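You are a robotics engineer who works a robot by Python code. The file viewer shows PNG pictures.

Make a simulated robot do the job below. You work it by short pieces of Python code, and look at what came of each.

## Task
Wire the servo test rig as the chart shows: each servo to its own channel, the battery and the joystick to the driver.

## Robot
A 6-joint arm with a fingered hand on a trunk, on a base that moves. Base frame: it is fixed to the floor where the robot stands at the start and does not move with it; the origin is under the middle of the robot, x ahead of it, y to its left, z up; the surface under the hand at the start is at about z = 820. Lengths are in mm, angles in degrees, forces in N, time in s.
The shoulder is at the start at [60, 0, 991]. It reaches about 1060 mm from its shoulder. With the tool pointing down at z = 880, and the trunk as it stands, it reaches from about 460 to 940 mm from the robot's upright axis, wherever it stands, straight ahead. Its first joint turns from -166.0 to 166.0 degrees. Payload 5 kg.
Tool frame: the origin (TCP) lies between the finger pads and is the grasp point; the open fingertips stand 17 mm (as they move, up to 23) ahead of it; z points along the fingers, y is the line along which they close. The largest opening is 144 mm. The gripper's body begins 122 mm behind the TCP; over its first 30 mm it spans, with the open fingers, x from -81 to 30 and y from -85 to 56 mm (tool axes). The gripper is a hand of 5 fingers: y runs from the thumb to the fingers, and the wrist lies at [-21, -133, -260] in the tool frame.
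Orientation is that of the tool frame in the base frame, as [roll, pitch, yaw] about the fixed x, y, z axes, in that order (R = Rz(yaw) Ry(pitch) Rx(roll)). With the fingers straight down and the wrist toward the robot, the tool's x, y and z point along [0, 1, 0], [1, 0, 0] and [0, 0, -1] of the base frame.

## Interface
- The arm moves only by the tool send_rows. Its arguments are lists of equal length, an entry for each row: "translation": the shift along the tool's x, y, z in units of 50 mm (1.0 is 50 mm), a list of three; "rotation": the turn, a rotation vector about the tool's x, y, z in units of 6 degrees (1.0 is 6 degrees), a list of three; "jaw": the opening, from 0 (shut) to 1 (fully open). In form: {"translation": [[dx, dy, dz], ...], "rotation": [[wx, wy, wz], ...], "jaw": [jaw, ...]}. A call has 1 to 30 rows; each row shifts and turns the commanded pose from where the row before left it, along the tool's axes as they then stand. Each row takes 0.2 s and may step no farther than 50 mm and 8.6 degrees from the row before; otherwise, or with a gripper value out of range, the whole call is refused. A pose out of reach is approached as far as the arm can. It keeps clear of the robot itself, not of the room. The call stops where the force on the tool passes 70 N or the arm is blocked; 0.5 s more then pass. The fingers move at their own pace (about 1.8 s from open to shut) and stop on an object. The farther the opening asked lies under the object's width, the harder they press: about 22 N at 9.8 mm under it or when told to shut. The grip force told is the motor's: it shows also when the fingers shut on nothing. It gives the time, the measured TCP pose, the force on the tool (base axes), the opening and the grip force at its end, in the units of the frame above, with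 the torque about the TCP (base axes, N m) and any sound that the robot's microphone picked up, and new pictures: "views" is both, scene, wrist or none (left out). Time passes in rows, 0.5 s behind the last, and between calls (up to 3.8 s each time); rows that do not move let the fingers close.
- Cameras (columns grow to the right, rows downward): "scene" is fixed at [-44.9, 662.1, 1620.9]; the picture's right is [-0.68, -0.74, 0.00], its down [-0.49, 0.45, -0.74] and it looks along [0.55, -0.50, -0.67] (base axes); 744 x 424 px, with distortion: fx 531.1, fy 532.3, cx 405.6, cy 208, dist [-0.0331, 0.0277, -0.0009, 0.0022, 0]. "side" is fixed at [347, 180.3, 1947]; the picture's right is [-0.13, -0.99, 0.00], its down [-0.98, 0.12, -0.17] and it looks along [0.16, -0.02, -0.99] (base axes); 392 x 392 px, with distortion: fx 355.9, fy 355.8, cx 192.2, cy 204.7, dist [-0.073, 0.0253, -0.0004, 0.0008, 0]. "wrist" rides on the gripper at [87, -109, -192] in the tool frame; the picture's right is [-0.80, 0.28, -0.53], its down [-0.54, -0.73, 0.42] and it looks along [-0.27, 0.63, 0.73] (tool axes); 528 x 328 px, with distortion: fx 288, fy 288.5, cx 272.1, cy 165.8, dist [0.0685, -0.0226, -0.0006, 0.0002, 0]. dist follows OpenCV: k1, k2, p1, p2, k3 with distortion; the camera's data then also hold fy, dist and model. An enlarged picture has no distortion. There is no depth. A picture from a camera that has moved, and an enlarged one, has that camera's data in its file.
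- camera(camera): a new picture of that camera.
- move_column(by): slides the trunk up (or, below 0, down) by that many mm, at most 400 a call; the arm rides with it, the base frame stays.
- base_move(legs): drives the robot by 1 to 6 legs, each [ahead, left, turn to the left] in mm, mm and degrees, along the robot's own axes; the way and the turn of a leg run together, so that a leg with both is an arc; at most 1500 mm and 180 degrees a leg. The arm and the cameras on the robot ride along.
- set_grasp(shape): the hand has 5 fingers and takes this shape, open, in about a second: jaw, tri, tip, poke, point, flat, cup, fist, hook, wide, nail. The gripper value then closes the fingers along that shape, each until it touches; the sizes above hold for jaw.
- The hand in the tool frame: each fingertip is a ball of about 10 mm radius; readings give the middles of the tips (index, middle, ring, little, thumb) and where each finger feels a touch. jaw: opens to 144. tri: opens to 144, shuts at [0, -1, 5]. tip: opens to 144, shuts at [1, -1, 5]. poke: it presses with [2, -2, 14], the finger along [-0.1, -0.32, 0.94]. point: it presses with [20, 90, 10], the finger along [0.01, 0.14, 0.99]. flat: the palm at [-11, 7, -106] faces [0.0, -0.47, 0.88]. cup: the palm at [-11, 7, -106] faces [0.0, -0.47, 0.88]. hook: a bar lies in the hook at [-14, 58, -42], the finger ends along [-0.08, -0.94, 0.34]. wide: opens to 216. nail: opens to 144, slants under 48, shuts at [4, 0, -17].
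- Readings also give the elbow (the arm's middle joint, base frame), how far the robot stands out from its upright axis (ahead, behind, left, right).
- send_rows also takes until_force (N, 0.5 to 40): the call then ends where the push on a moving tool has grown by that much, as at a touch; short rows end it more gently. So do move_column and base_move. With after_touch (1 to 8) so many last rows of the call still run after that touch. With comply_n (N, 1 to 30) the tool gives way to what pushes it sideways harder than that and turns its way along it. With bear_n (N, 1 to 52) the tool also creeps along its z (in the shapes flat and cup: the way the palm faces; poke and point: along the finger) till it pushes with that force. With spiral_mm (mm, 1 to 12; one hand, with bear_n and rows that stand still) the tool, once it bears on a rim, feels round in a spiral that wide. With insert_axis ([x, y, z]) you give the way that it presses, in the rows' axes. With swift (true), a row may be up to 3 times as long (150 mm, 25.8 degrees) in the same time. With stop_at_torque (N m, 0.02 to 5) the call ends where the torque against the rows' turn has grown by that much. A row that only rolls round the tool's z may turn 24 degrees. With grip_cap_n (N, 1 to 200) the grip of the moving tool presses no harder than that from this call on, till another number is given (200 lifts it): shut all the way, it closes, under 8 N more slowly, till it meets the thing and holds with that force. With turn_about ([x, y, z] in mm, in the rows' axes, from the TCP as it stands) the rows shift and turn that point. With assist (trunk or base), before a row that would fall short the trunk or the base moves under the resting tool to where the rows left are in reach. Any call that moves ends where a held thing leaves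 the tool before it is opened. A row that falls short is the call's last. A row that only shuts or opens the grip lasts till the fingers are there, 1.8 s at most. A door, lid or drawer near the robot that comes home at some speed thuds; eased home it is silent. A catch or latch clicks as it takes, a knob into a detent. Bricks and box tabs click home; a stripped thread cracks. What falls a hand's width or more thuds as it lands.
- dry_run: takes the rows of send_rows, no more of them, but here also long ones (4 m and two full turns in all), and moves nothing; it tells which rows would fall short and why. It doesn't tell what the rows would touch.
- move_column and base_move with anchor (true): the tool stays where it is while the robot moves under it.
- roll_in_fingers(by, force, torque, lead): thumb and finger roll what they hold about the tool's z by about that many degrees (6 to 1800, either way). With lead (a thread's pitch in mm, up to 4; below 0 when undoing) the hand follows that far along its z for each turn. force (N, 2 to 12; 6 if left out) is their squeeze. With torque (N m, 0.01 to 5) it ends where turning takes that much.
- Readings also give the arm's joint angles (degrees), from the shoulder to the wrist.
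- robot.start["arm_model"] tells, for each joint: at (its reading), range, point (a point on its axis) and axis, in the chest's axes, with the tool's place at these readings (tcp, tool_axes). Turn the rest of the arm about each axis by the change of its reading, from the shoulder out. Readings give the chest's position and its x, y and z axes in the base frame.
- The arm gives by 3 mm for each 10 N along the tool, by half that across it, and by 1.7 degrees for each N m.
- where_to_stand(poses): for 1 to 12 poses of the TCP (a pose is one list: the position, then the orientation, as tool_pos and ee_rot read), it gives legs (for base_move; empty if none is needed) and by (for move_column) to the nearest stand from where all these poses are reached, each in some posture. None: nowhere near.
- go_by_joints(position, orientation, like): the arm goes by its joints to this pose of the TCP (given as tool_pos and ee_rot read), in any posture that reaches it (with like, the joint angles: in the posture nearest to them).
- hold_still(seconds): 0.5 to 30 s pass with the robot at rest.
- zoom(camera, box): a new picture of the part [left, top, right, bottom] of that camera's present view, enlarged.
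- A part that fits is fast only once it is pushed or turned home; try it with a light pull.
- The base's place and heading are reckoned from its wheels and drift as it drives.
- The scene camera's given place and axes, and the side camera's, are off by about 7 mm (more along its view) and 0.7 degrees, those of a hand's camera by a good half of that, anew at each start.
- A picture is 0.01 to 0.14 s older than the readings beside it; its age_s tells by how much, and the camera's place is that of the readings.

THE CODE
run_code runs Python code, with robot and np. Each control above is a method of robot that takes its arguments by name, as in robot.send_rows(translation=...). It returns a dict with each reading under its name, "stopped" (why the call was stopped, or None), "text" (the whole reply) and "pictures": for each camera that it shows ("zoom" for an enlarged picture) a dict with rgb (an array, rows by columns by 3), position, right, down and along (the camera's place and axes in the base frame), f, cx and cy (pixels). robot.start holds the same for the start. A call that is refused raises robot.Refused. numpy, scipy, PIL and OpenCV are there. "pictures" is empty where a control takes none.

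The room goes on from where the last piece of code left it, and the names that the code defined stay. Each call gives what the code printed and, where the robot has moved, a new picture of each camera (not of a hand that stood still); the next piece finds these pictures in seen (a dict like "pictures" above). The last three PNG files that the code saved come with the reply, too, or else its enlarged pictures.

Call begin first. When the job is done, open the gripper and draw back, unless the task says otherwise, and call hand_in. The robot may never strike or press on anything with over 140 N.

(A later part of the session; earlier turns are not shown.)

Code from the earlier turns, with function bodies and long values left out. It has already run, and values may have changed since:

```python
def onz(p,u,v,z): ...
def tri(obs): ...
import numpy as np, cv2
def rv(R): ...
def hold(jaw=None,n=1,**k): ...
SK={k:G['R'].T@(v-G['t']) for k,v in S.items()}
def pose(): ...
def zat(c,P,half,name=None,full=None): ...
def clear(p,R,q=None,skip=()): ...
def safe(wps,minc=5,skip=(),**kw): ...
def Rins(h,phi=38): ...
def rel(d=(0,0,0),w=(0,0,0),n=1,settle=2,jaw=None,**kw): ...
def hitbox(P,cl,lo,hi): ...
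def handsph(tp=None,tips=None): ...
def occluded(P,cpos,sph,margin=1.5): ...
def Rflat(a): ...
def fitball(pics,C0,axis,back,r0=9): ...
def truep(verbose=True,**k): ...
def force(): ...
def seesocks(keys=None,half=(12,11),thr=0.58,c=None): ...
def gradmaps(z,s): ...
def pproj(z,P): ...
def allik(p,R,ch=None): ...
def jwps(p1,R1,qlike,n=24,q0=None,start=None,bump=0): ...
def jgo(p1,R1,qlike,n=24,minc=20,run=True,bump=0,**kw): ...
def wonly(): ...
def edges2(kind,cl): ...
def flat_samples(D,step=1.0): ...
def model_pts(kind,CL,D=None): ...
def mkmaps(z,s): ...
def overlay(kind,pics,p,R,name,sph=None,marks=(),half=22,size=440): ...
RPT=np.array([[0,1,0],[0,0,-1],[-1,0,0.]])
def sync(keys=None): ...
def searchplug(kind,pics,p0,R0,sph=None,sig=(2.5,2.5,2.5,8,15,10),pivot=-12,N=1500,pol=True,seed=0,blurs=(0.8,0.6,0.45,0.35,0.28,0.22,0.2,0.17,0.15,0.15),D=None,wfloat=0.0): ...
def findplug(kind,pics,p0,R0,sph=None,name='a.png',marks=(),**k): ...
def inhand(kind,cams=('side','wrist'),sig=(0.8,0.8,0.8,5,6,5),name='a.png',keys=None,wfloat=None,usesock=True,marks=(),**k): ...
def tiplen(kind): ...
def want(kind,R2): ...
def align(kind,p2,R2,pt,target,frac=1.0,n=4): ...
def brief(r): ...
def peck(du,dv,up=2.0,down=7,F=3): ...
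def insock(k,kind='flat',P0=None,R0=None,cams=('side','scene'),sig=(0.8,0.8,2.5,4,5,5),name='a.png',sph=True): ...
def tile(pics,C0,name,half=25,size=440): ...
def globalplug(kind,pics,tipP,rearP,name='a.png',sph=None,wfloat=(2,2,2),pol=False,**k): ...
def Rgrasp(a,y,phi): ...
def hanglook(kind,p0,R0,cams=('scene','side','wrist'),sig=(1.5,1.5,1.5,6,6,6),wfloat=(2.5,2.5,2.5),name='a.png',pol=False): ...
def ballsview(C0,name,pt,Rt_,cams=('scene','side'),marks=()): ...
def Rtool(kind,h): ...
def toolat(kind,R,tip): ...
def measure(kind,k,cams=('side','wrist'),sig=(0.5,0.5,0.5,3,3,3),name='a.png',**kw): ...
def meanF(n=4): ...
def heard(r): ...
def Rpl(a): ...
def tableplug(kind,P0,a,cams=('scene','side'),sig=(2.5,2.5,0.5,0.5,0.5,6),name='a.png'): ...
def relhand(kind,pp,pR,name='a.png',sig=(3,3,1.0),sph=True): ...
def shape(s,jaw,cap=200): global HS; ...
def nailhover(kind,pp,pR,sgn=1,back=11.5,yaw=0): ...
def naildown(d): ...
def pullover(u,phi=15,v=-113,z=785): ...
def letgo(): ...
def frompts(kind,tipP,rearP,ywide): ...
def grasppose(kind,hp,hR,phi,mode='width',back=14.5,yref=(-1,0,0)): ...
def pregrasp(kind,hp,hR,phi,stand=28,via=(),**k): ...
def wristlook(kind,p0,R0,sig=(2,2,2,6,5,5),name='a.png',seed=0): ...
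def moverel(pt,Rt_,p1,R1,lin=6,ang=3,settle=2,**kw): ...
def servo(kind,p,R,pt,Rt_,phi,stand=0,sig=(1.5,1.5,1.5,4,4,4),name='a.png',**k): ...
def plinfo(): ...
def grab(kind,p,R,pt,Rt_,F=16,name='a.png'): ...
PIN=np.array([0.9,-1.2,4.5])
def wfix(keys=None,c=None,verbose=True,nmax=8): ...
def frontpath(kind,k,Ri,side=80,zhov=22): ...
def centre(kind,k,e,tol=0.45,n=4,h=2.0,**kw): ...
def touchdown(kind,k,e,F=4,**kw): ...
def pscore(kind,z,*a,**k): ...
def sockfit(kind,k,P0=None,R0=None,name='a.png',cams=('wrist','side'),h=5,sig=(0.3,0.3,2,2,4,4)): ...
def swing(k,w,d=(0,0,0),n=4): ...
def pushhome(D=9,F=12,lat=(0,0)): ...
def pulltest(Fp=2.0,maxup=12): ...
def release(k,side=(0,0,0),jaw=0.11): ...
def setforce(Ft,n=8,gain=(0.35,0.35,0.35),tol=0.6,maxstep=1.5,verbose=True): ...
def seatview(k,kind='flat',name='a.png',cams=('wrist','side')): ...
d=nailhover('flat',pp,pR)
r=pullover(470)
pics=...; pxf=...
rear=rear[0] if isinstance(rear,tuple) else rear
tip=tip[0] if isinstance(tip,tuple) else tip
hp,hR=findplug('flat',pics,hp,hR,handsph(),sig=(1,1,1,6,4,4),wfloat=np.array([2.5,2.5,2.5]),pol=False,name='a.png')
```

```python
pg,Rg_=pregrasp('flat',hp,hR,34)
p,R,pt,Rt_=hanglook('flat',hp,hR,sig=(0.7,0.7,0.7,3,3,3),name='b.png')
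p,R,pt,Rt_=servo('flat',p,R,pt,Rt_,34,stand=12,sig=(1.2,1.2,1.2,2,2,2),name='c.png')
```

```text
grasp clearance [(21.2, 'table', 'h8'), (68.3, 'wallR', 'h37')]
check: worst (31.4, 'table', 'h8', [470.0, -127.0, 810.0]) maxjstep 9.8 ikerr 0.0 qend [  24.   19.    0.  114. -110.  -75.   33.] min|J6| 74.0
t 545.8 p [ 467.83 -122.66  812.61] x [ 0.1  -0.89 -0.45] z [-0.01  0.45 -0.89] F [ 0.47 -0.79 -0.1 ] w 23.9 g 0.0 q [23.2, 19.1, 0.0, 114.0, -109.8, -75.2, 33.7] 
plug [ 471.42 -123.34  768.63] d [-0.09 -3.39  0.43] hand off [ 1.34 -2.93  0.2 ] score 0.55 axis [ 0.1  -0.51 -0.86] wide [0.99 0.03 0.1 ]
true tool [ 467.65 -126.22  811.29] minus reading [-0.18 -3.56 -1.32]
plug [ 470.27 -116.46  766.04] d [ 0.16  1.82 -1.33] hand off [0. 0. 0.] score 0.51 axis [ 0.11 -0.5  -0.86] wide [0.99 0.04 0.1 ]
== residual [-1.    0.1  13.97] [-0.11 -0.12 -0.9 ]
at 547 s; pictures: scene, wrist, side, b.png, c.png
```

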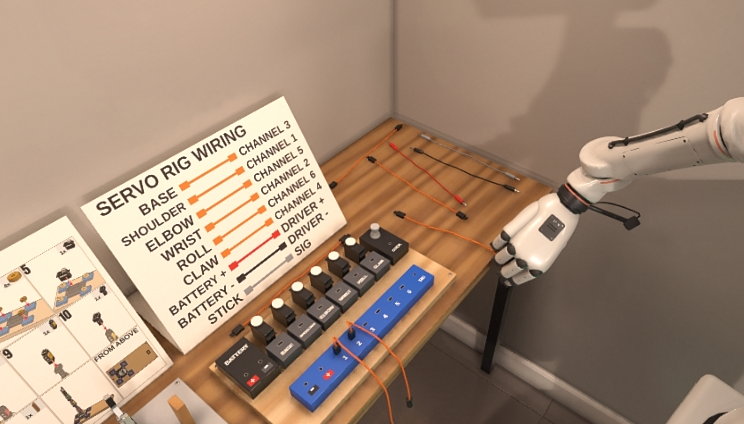

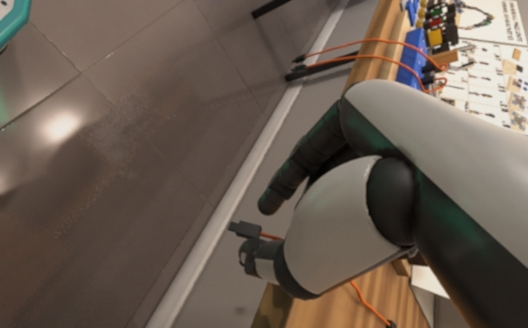

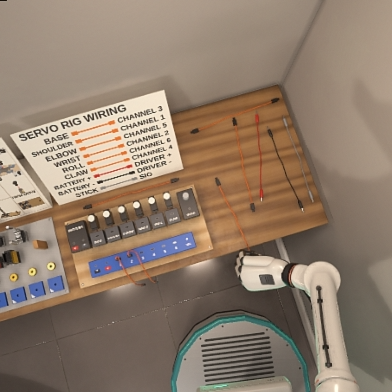

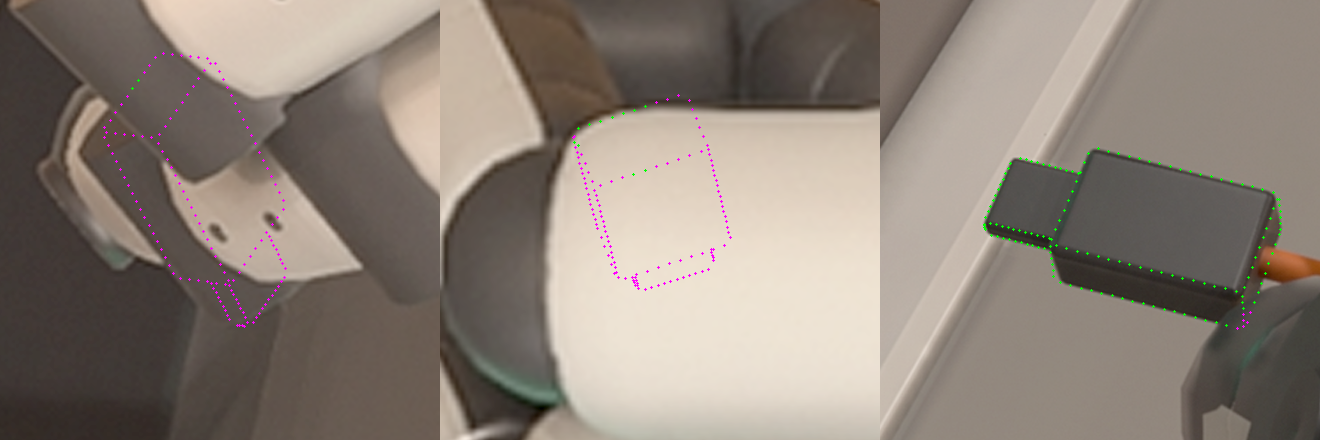

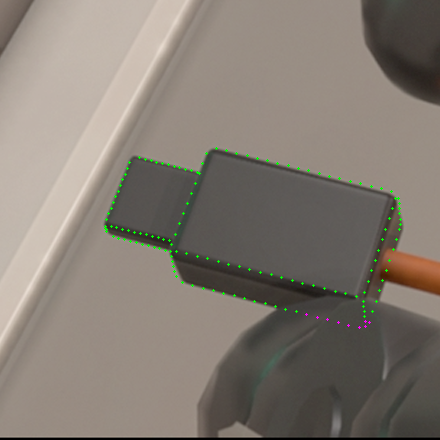

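```python
p,R,pt,Rt_=servo('flat',p,R,pt,Rt_,34,stand=0,sig=(1.0,1.0,1.0,2,2,2),name='a.png')
zat('scene',pose()[0],40,'b.png')
```

```text
plug [ 470.65 -116.9   766.48] d [-0.29  0.75  1.65] hand off [0. 0. 0.] score 0.59 axis [ 0.1  -0.52 -0.85] wide [0.99 0.03 0.11]
== residual [-1.68 -0.02 -0.9 ] [0.32 1.19 0.74]
at 548 s; pictures: scene, wrist, side, a.png, b.png
```

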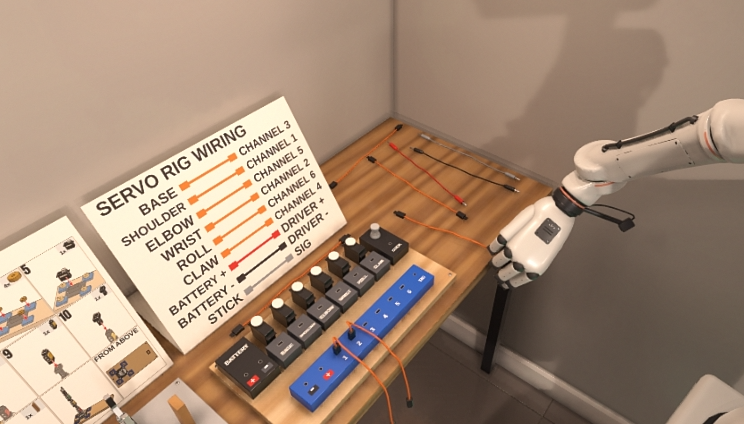

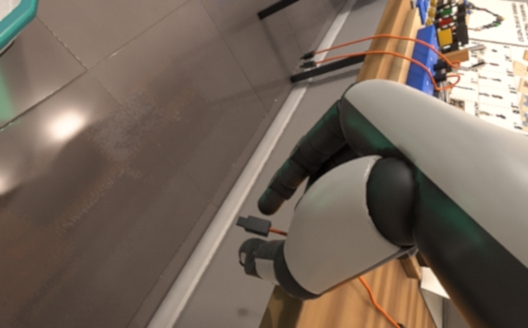

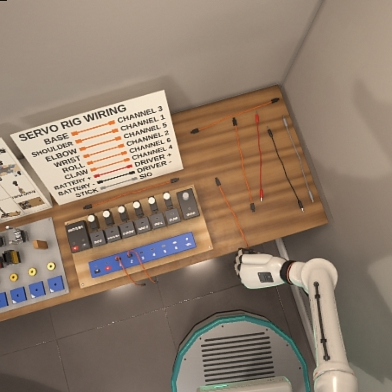

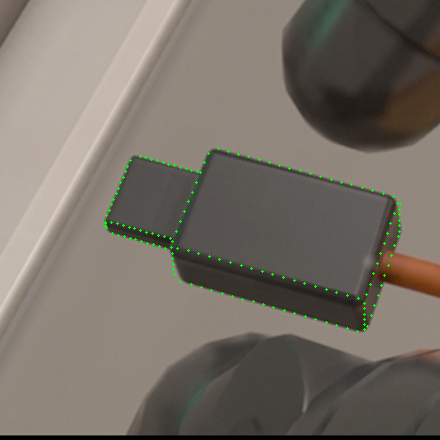

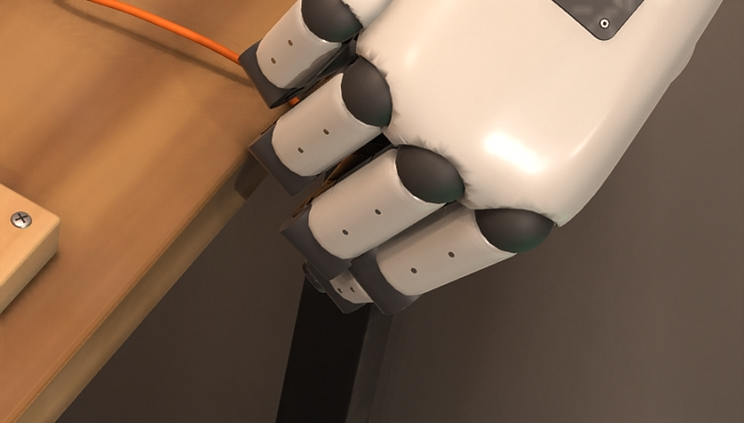

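```python
p,R,pt,Rt_=servo('flat',p,R,pt,Rt_,34,stand=0,sig=(0.8,0.8,0.8,1.5,1.5,1.5),name='a.png')
grab('flat',p,R,pt,Rt_,F=16,name='b.png')
```

```text
plug [ 470.31 -118.08  766.2 ] d [-0.12 -0.07 -0.53] hand off [0. 0. 0.] score 0.61 axis [ 0.11 -0.53 -0.84] wide [0.99 0.03 0.12]
== residual [0.24 0.4  0.49] [ 0.76  0.17 -0.22]
z 785.2 p [ 467.65 -113.6 ] F [ 0.43  0.74 -0.3 ] w 9.6 g 5.0 touch [[1.7, 4.6, 4.0], None, None, None, [0.6, -5.8, 4.2]] | None | ['mean force: [-0.03, 0.14, -0.05]']
z 785.1 p [ 467.65 -113.6 ] F [-0.35 -0.25  0.8 ] w 6.6 g 16.0 touch [[1.1, 5.8, 4.9], None, None, None, [0.3, -5.9, 3.8]] | None | ['mean force: [0.16, 0.49, -0.05]']
[2.5, 12.4, 4.7] [0.2, -12.1, 4.0]
plug [ 469.85 -119.22  767.43] d [-0.66 -1.29  0.62] hand off [0. 0. 0.] score 0.55 axis [ 0.21 -0.52 -0.83] wide [ 0.97 -0.01  0.25]
in tool [13.82 -0.72 11.42] axis [ 0.83 -0.11  0.55] phi 33.9 wide [-0.03 -0.99 -0.15] pinch in plug [-14.45   1.91  -1.67]
at 552 s; pictures: scene, wrist, side, a.png, b.png
```

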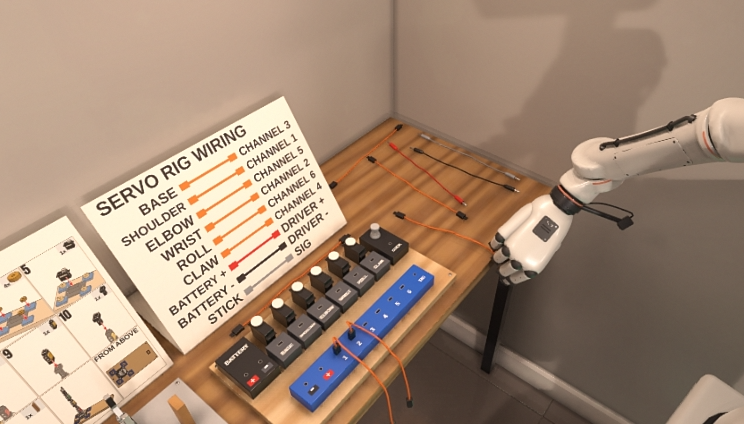

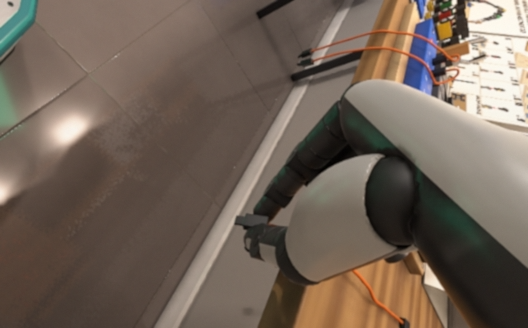

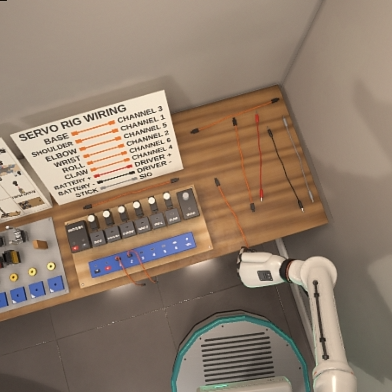

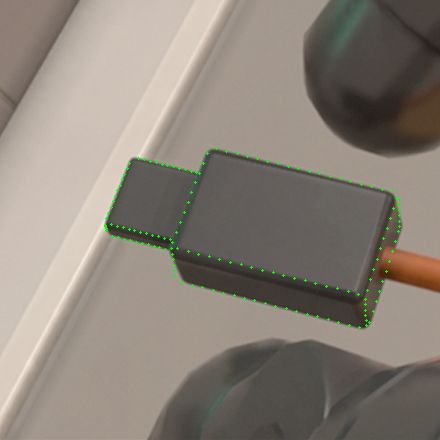

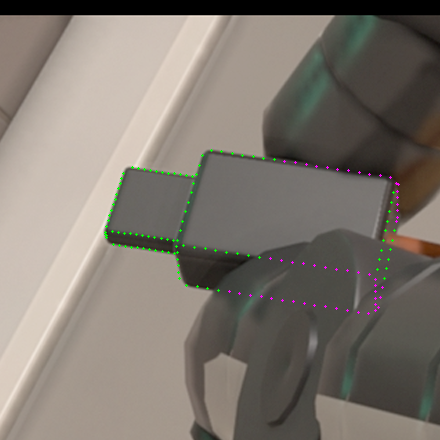

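```python
p,R=pose();Ri=Rtool('flat',[0,1,0]);print(Ri,rv(Ri@Rins([0,1,0],34).T))
r=safe([(p+[0,-5,60],R),([465,-90,1000],R),([460,-90,1130],Ri)],lin=20)
hold(n=4)
zat('scene',pose()[0]+[0,0,-90],150,'a.png');zat('side',pose()[0]+[0,0,-30],80,'b.png')
```

```text
[[-0.03 -0.99 -0.15]
 [-0.56 -0.11  0.82]
 [-0.83  0.11 -0.55]] [-0.2   6.3   6.13]
check: worst (21.1, 'table', 'h8', [468.0, -115.0, 805.0]) maxjstep 6.1 ikerr 0.0 qend [  31.   -0.    0.  105.  -79. -104.   45.] min|J6| 68.0
t 555.8 p [ 460.9   -91.35 1128.81] x [-0.03 -0.56 -0.83] z [-0.15  0.82 -0.55] F [ 0.58  0.41 -0.7 ] w 7.6 g 15.7 q [31.4, -0.6, 0.0, 105.4, -79.1, -103.9, 45.0]
at 560 s; pictures: scene, wrist, side, a.png, b.png
```

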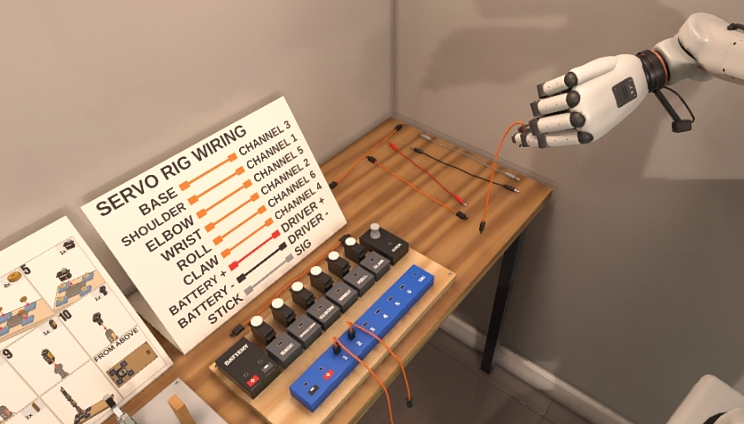

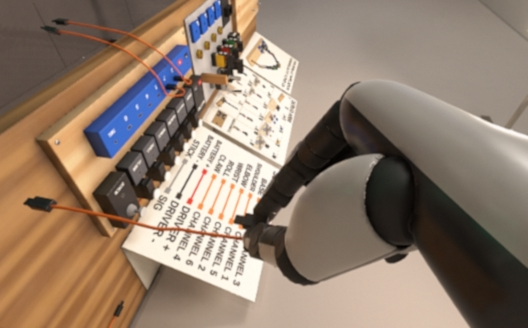

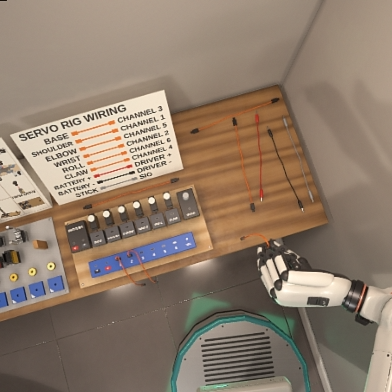

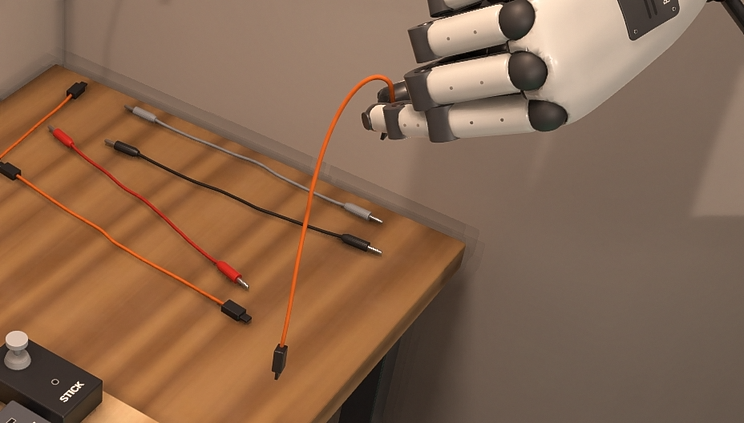

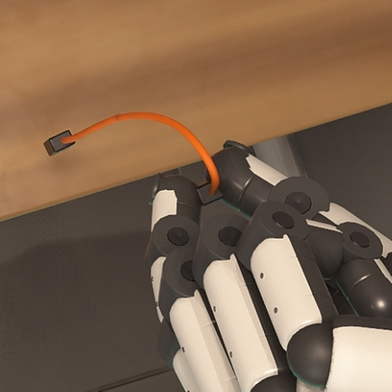

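```python
k='3';wps,hov=frontpath('flat',k,Ri,side=90)
r=safe(wps[:2],lin=20)
hold(n=2)
zat('scene',[200,-80,830],170,'a.png')
r=safe(wps[2:]+[(hov+[15,0,12],Ri)],lin=10)
zat('scene',[170,-30,860],100,'b.png');zat('side',[170,-10,870],80,'c.png')
```

```text
check: worst (63.6, 'wallR', 'h37', [438.0, -95.0, 1127.0]) maxjstep 5.2 ikerr 0.0 qend [  3.  -7.   0. 144. -69. -66.   2.] min|J6| 65.0
t 565.9 p [ 235.11 -131.65  927.51] x [-0.03 -0.56 -0.83] z [-0.15  0.82 -0.55] F [ 0.36  0.34 -1.4 ] w 7.6 g 16.0 q [2.9, -7.9, 0.0, 144.5, -68.9, -65.7, 2.4] 
check: worst (38.5, 'driver', 'h8', [200.0, -45.0, 915.0]) maxjstep 3.6 ikerr 0.0 qend [-11.  11.   0. 124. -63. -54.  -0.] min|J6| 54.0
t 573.0 p [158.95   0.54 920.91] x [-0.03 -0.56 -0.83] z [-0.15  0.82 -0.55] F [ 0.39 -0.68  0.2 ] w 7.7 g 16.1 q [-11.0, 10.8, 0.0, 124.0, -62.9, -53.7, -0.7]
at 573 s; pictures: scene, wrist, side, a.png, b.png, c.png
```

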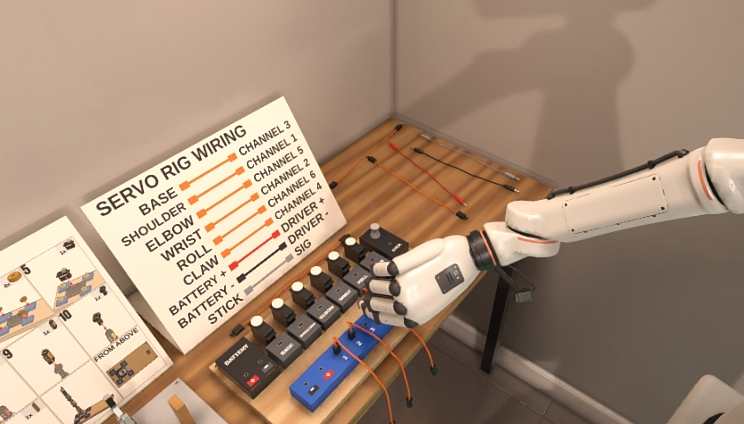

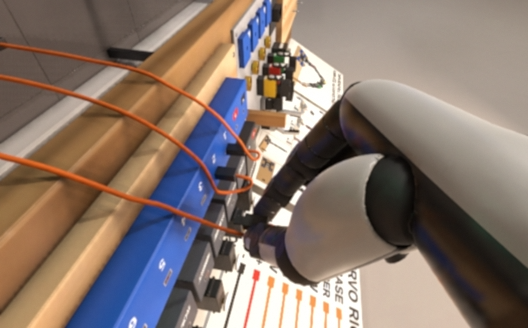

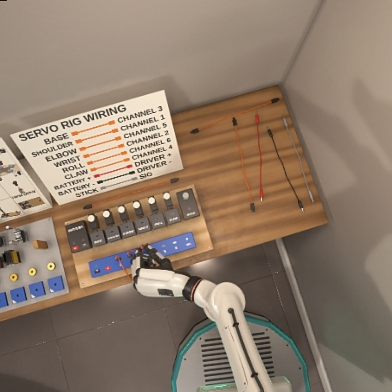

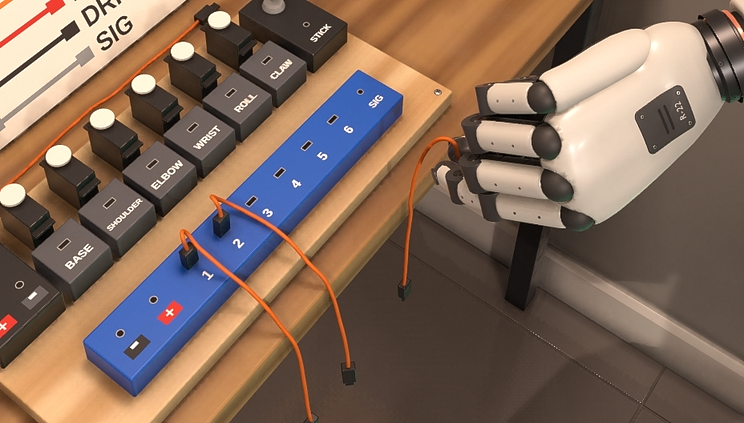

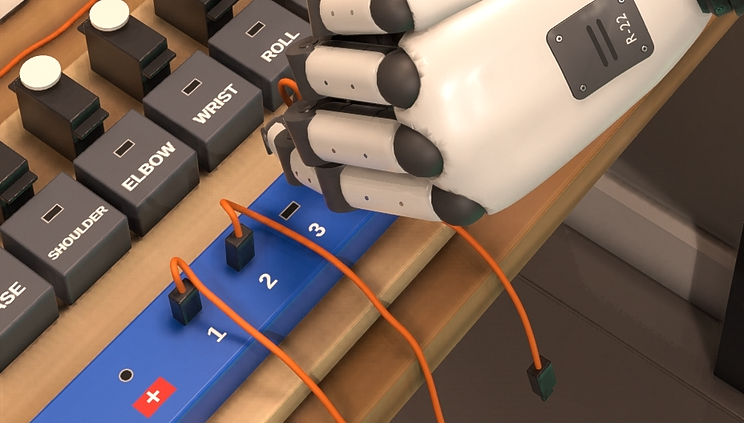

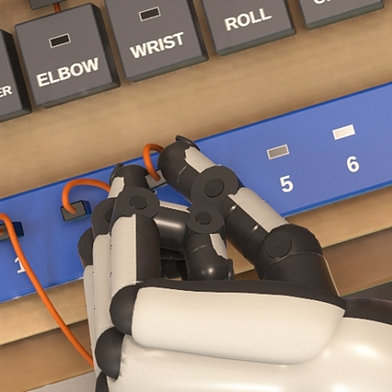

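```python
p,R,pt,e=measure('flat',k,sig=(0.7,0.7,0.7,4,5,4))
zat('wrist',pose()[0]+[0,0,-15],55,'b.png')
```

```text
wfix ['5', '4', '3', 'WRIST', 'D+', 'ELBOW', 'D-', 'SHOULDER', 'B+'] of 11 [-0.61 -0.55  0.49 -0.07 -0.1   0.05]
true [159.58   0.67 920.04] minus reading [ 0.63  0.13 -0.87] [-0.06 -0.18 -0.08]
plug [158.02   1.27 901.82] d [-0.22 -1.05 -0.4 ] hand off [-0.21 -0.41 -0.09] score 0.26 axis [ 0.02  0.03 -1.  ] wide [1.   0.02 0.02]
in tool [14.43 -0.68 11.07] axis [ 0.81 -0.13  0.58] phi 35.5 wide [-0.06 -0.99 -0.14] w 7.7 g 16.1
== tip [13.85  1.51 31.6 ] skew [-1.73  1.33 -1.42]
at 573 s; pictures: a.png, b.png
```

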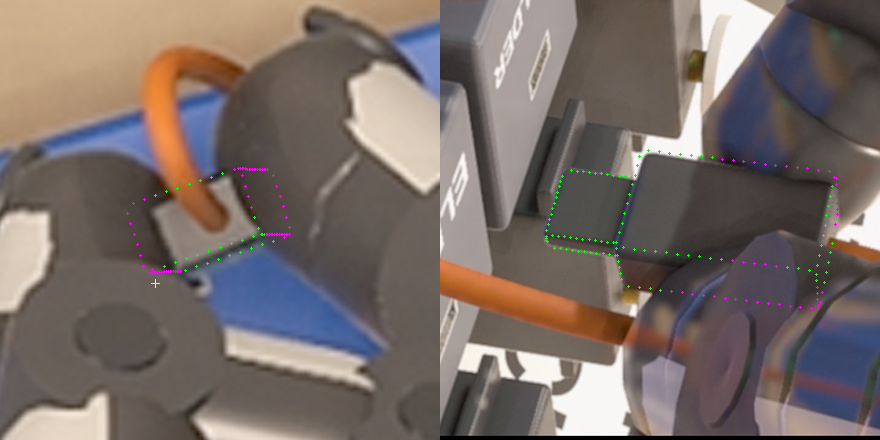

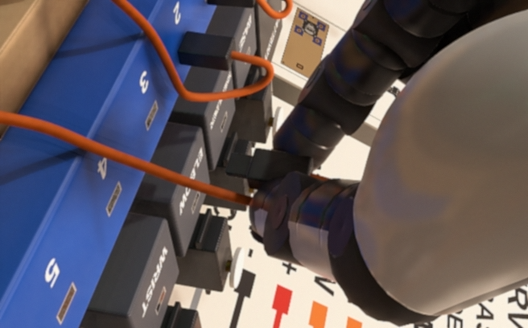

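```python
align('flat',p,R,pt,SK[k]+[2,0,10])
p,R,pt,e=measure('flat',k,name='b.png')
align('flat',p,R,pt,SK[k]+[0,0,3])
p,R,pt,e=measure('flat',k);print(meanF())
zat('wrist',SK[k]+[0,0,15],45,'c.png')
```

```text
align d [-11.27  -0.76 -21.61] w [-1.73  1.33 -1.42]
wfix ['5', '4', '3', 'WRIST', 'D+', 'ELBOW', 'D-', 'B+'] of 10 [-0.78 -0.82  1.61 -0.07 -0.12 -0.16]
true [149.6    0.1  898.64] minus reading [-0.83  1.96 -0.27] [-0.19 -0.14 -0.15]
plug [147.92   0.7  880.51] d [ 0.11  0.06 -0.03] hand off [-0.11 -0.05  0.04] score 0.29 axis [-0.04  0.02 -1.  ] wide [ 1.   -0.03 -0.04]
in tool [14.41 -0.91 11.18] axis [ 0.8  -0.09  0.6 ] phi 36.9 wide [-0.01 -0.99 -0.14] w 7.7 g 15.9
== tip [ 3.25  0.89 10.3 ] skew [-1.37 -2.34  1.62]
align d [-4.3  -0.23 -7.23] w [-1.37 -2.34  1.62]
wfix ['5', '4', '3', 'WRIST', 'D+', 'D-', 'B+'] of 8 [ 0.05 -1.    0.64  0.03 -0.13 -0.04]
true [145.68   0.53 890.93] minus reading [-1.49  1.83 -0.68] [-0.2  -0.21 -0.17]
plug [145.27  -0.13 872.82] d [ 0.39 -0.74  0.12] hand off [ 0.05 -0.2   0.04] score 0.32 axis [-0.02 -0.02 -1.  ] wide [ 1.    0.05 -0.02]
in tool [14.67 -1.18 10.65] axis [ 0.8  -0.07  0.59] phi 36.5 wide [-0.03 -1.   -0.09] w 7.7 g 15.5
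== tip [ 0.79 -0.25  2.6 ] skew [ 0.87 -0.98 -2.99]
[0.21 0.05 0.19]
at 578 s; pictures: scene, wrist, side, b.png, a.png, c.png
```

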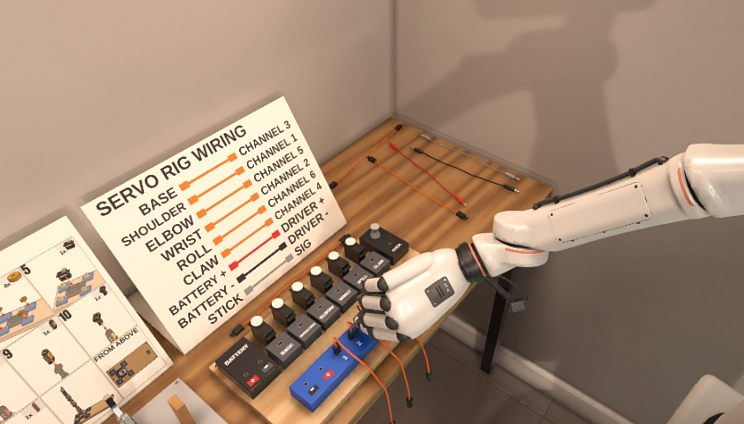

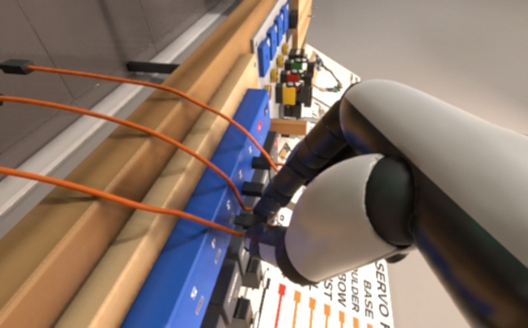

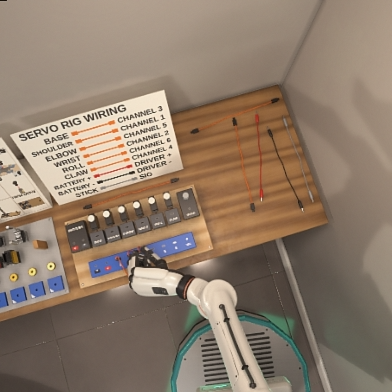

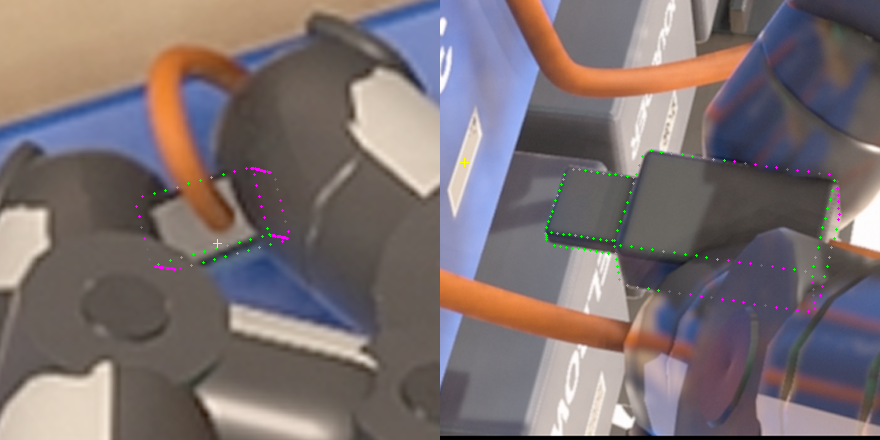

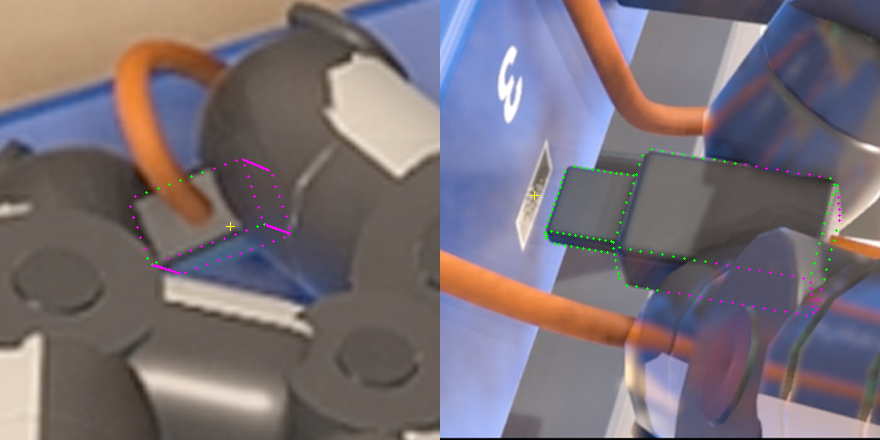

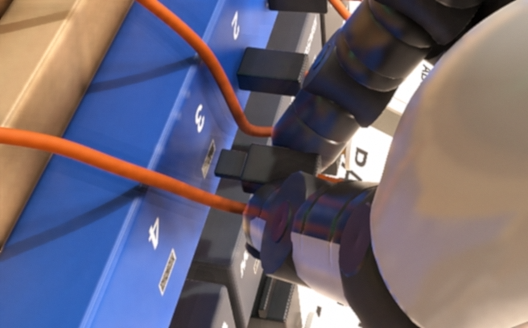

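```python
rel([-0.7,0.5,0],[0,0,-1.0])
p,R,pt,e=measure('flat',k,sig=(0.4,0.4,0.4,2,2,2),name='b.png')
e=centre('flat',k,e-[0,0.25,0],tol=0.6,n=1,name='b.png')
p,R,pt,e=touchdown('flat',k,e,F=4)
```

```text
wfix ['5', '4', '3', 'WRIST', 'D+', 'D-', 'B+'] of 8 [ 0.39 -0.93  0.89  0.02 -0.1  -0.01]
true [144.91   0.67 891.19] minus reading [-1.75  0.88 -0.42] [-0.06 -0.17 -0.17]
plug [144.64  -0.14 873.19] d [ 0.18 -0.34  0.15] hand off [ 0.1  -0.11 -0.02] score 0.32 axis [-0.   -0.01 -1.  ] wide [ 1.    0.04 -0.  ]
in tool [14.67 -1.23 10.36] axis [ 0.8  -0.09  0.6 ] phi 36.7 wide [-0.04 -1.   -0.09] w 7.7 g 16.3
== tip [ 0.26 -0.22  2.97] skew [ 0.63 -0.25 -2.42]
z 887.9 p [142.49   0.4 ] F [-0.72  0.53  1.7 ] w 7.7 g 15.5 touch [[2.0, 6.2, 4.3], None, None, None, [0.3, -5.8, 4.1]] | stopped in row 14: the force on the tool changed by as much as was asked; the commanded pose now lies on the row's line, as far along as the tool got | []
wfix ['5', '4', 'WRIST', 'D+', 'D-', 'B+'] of 7 [-0.12 -1.5   0.82  0.07 -0.05 -0.02]
true [142.91   0.74 886.74] minus reading [ 0.41  0.34 -1.17] [-0.04 -0.23 -0.08]
plug [142.07   1.19 868.88] d [-0.46  1.14  0.12] hand off [-0.22  0.14 -0.04] score 0.21 axis [ 0.1   0.02 -1.  ] wide [0.99 0.06 0.1 ]
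in tool [13.94 -1.07 11.08] axis [ 0.77 -0.19  0.61] phi 38.1 wide [-0.13 -0.98 -0.13] w 7.7 g 15.5
== tip [-1.54  1.37 -1.31] skew [-1.14  5.49 -3.61]
at 582 s; pictures: scene, wrist, side, b.png, a.png
```

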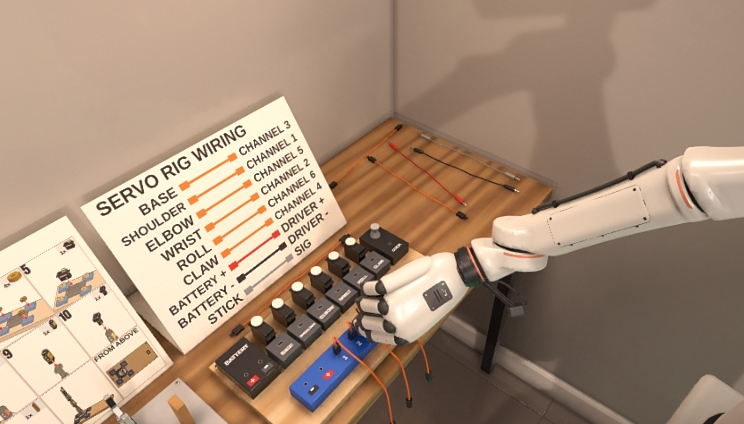

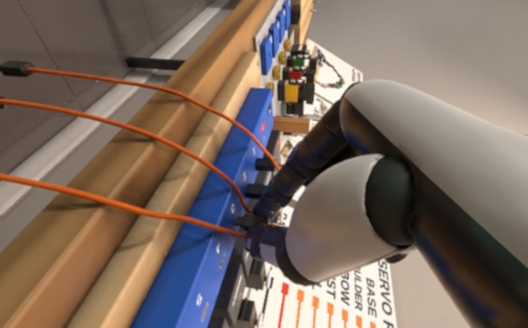

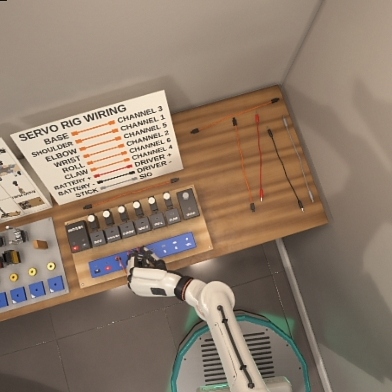

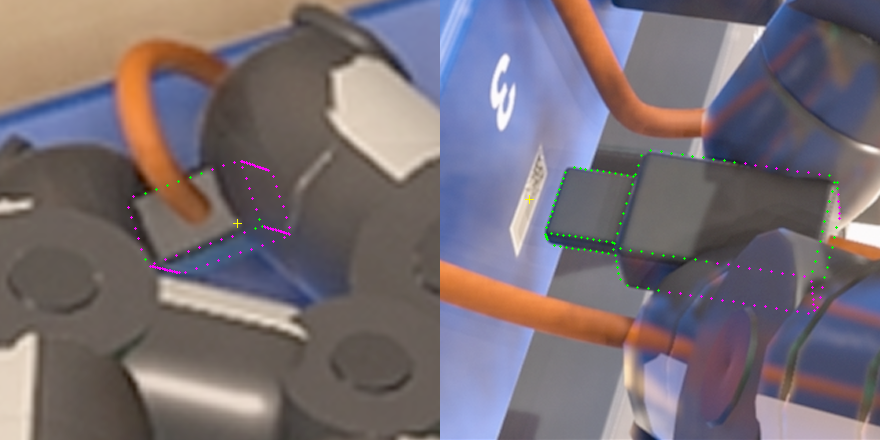

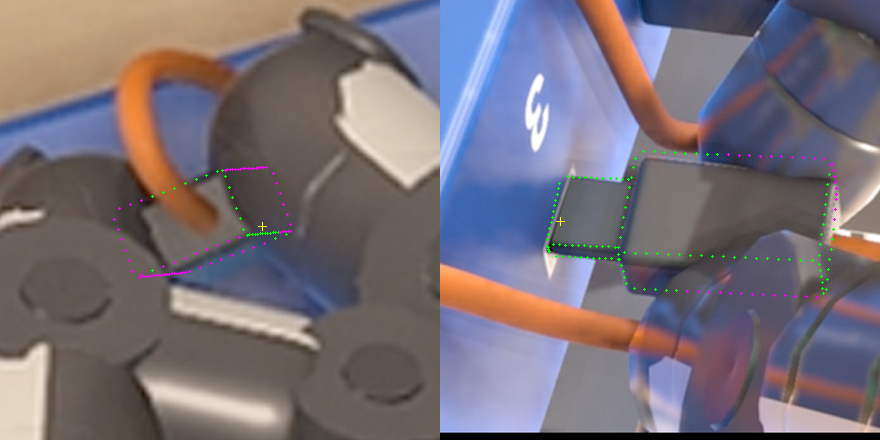

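```python
rel([2.0,0,0],n=2)
print(meanF())
def inview(k,depth,kind='flat',name='a.png',cams=('wrist','side')):
    pt,Rt_,cw=truep(verbose=False);C0=SK[k]+[0,0,12]
    pics=[cw(zat(c,C0,20)) if c=='wrist' else zat(c,C0,20) for c in cams];overlay(kind,[z for z in pics if z is not None],SK[k]+[0,0,tiplen(kind)-depth],RPT,name)
    print('pinch rel socket',pt+Rt_@PIN-SK[k],'n',cw.n);return pt+Rt_@PIN-SK[k]
inview(k,1.0,name='b.png')
h=pushhome(D=4,F=6,lat=(1.0,0));print(h,meanF())
inview(k,3.0)
```

```text
[-0.75 -0.28  0.94]
pinch rel socket [ 1.25  3.82 21.07] n 6
z 886.7 p [145.05  -1.25] F [0.05 0.3  2.3 ] w 7.8 g 15.7 touch [[1.8, 6.6, 4.7], None, None, None, [-0.7, -6.3, 3.8]] | stopped in row 8: the force on the tool changed by as much as was asked; the commanded pose now lies on the row's line, as far along as the tool got | []
[] [-0.71  0.56  2.57]
pinch rel socket [ 1.02  3.81 19.97] n 6
at 587 s; pictures: scene, wrist, side, b.png, a.png
```

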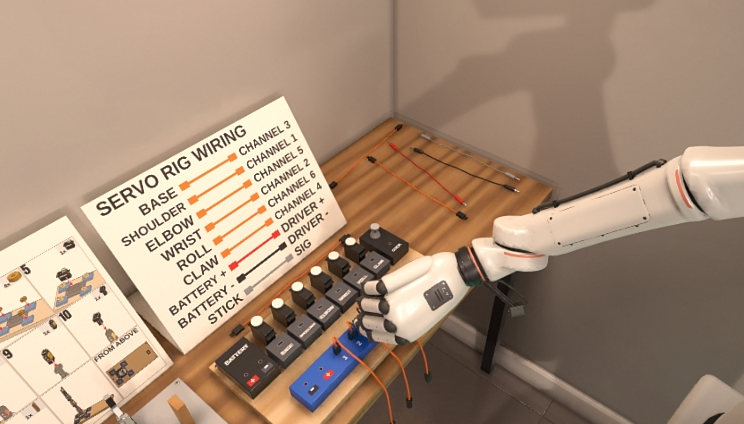

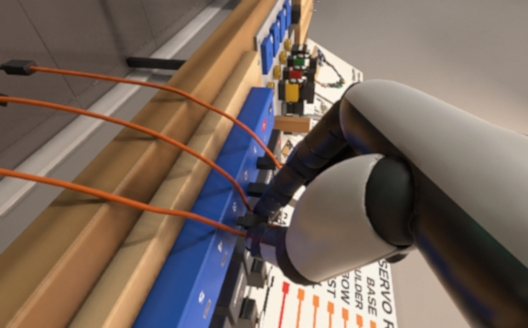

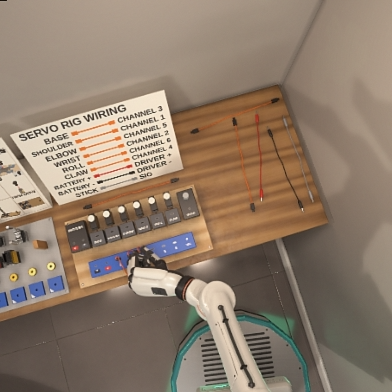

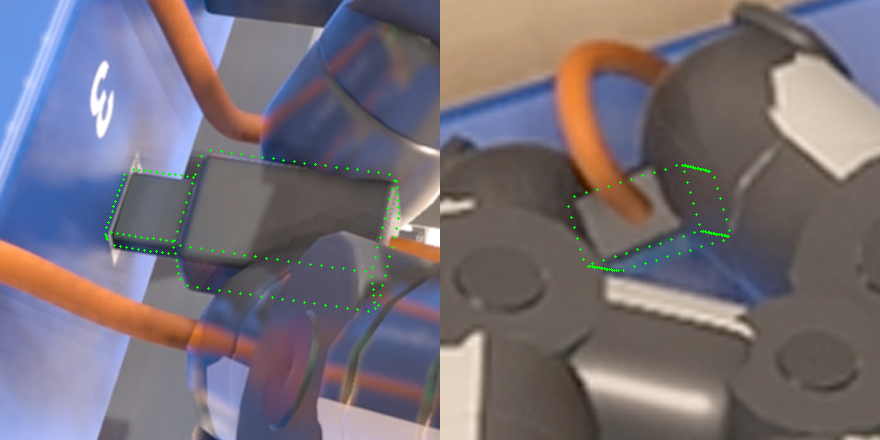

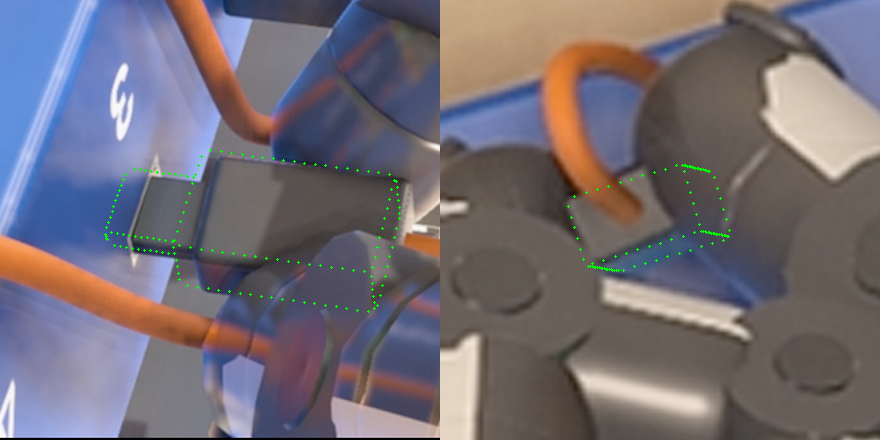

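```python
rel([0.8,-1.3,0],n=2)
inview(k,1.5,name='b.png')
h=pushhome(D=4,F=8,lat=(0.8,-0.5));print(h,meanF())
inview(k,3.0)
```

```text
pinch rel socket [ 1.22  3.24 20.  ] n 6
z 885.0 p [147.07  -1.9 ] F [-2.84  1.19  8.4 ] w 7.9 g 16.8 touch [[1.1, 5.8, 4.3], None, None, None, [-0.8, -4.7, 4.3]] | None | []
[] [-1.91  1.2   8.41]
pinch rel socket [ 1.49  2.57 19.09] n 6
at 591 s; pictures: scene, wrist, side, b.png, a.png
```

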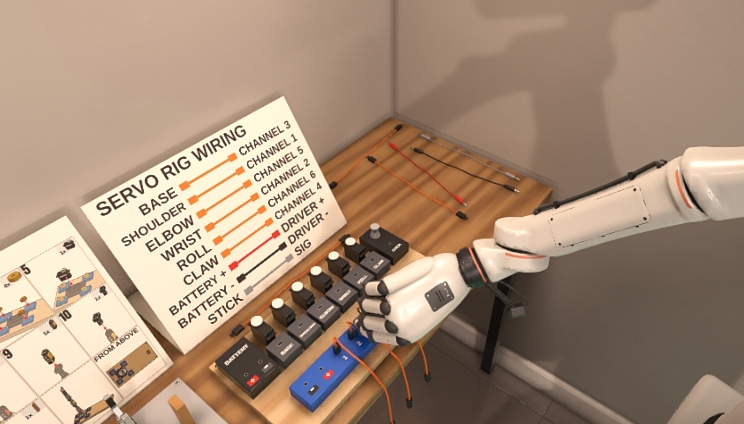

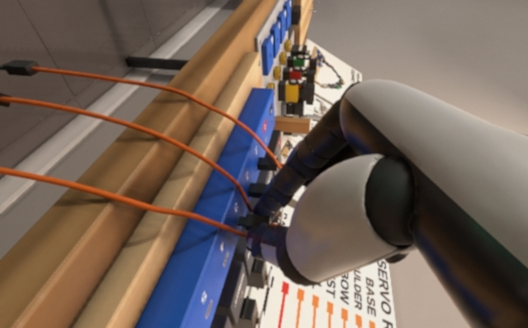

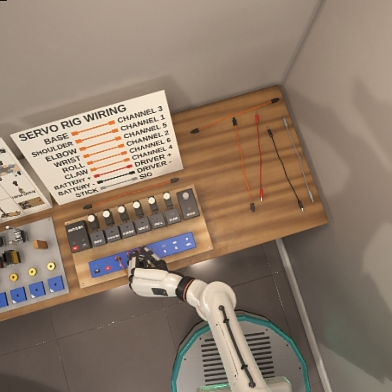

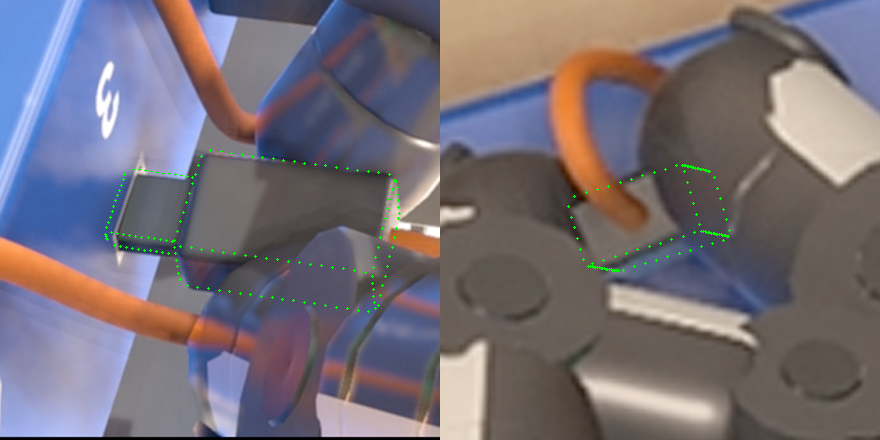

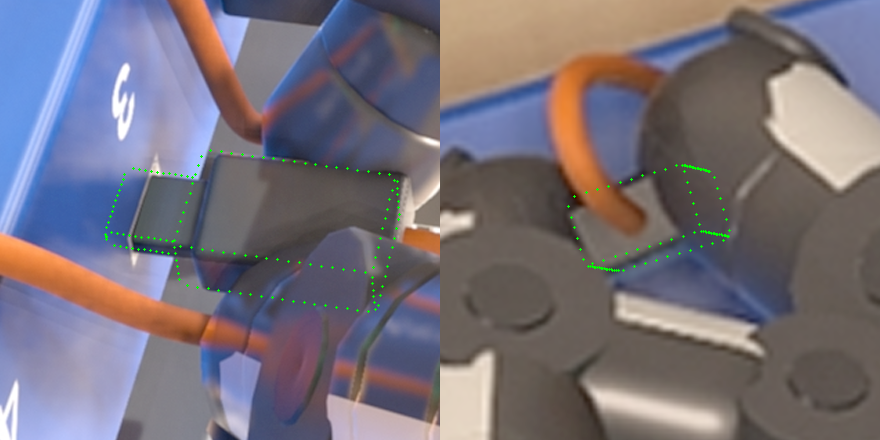

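```python
pt,Rt_,cw=truep(verbose=False)
z=cw(zat('wrist',SK[k]+[0,0,3],12));px_=tile([z],SK[k]+[0,0,3],'a.png',half=10,size=800)
z4=cw(zat('wrist',SK['4'],12));tile([z4],SK['4'],'b.png',half=10,size=600)
print(z['position']-SK[k])
zat('wrist',SK[k]+[0,0,15],40,'c.png')
```

```text
[ 134.43 -196.8    61.26]
at 591 s; pictures: a.png, b.png, c.png
```

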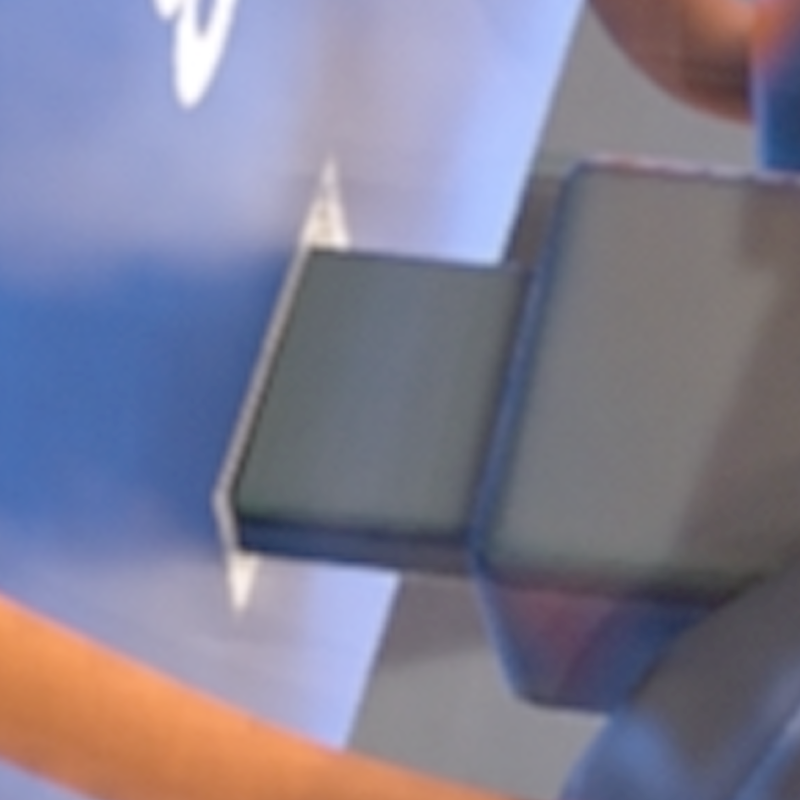

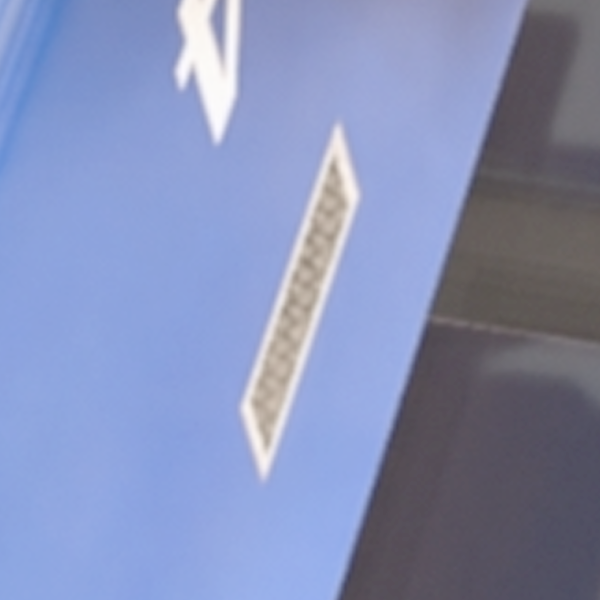

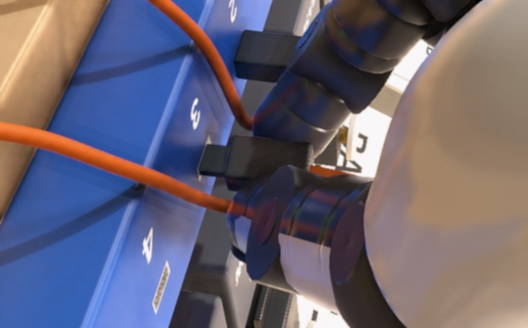

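```python
for nm,q in [('oFL',(330,152)),('oFR',(213,497)),('oBR',(238,620)),('tFL',(308,248)),('tFR',(235,515)),('tBR',(240,552))]:
    print(nm,onz(*px_(*q),SK[k][2])-SK[k])
for dep in (0.0,0.5,1.0):
    overlay('flat',[z],SK[k]+[0.0,0,7.8-dep],RPT,'a.png' if dep==0 else ('b.png' if dep==0.5 else 'c.png'),half=12,size=700)
```

```text
oFL [-5.33 -2.56  0.  ]
oFR [ 5.34 -2.63  0.  ]
oBR [5.34 2.55 0.  ]
tFL [-2.92 -1.74  0.  ]
tFR [ 4.32 -0.45  0.  ]
tBR [4.46 0.92 0.  ]
at 591 s; pictures: a.png, b.png, c.png
```

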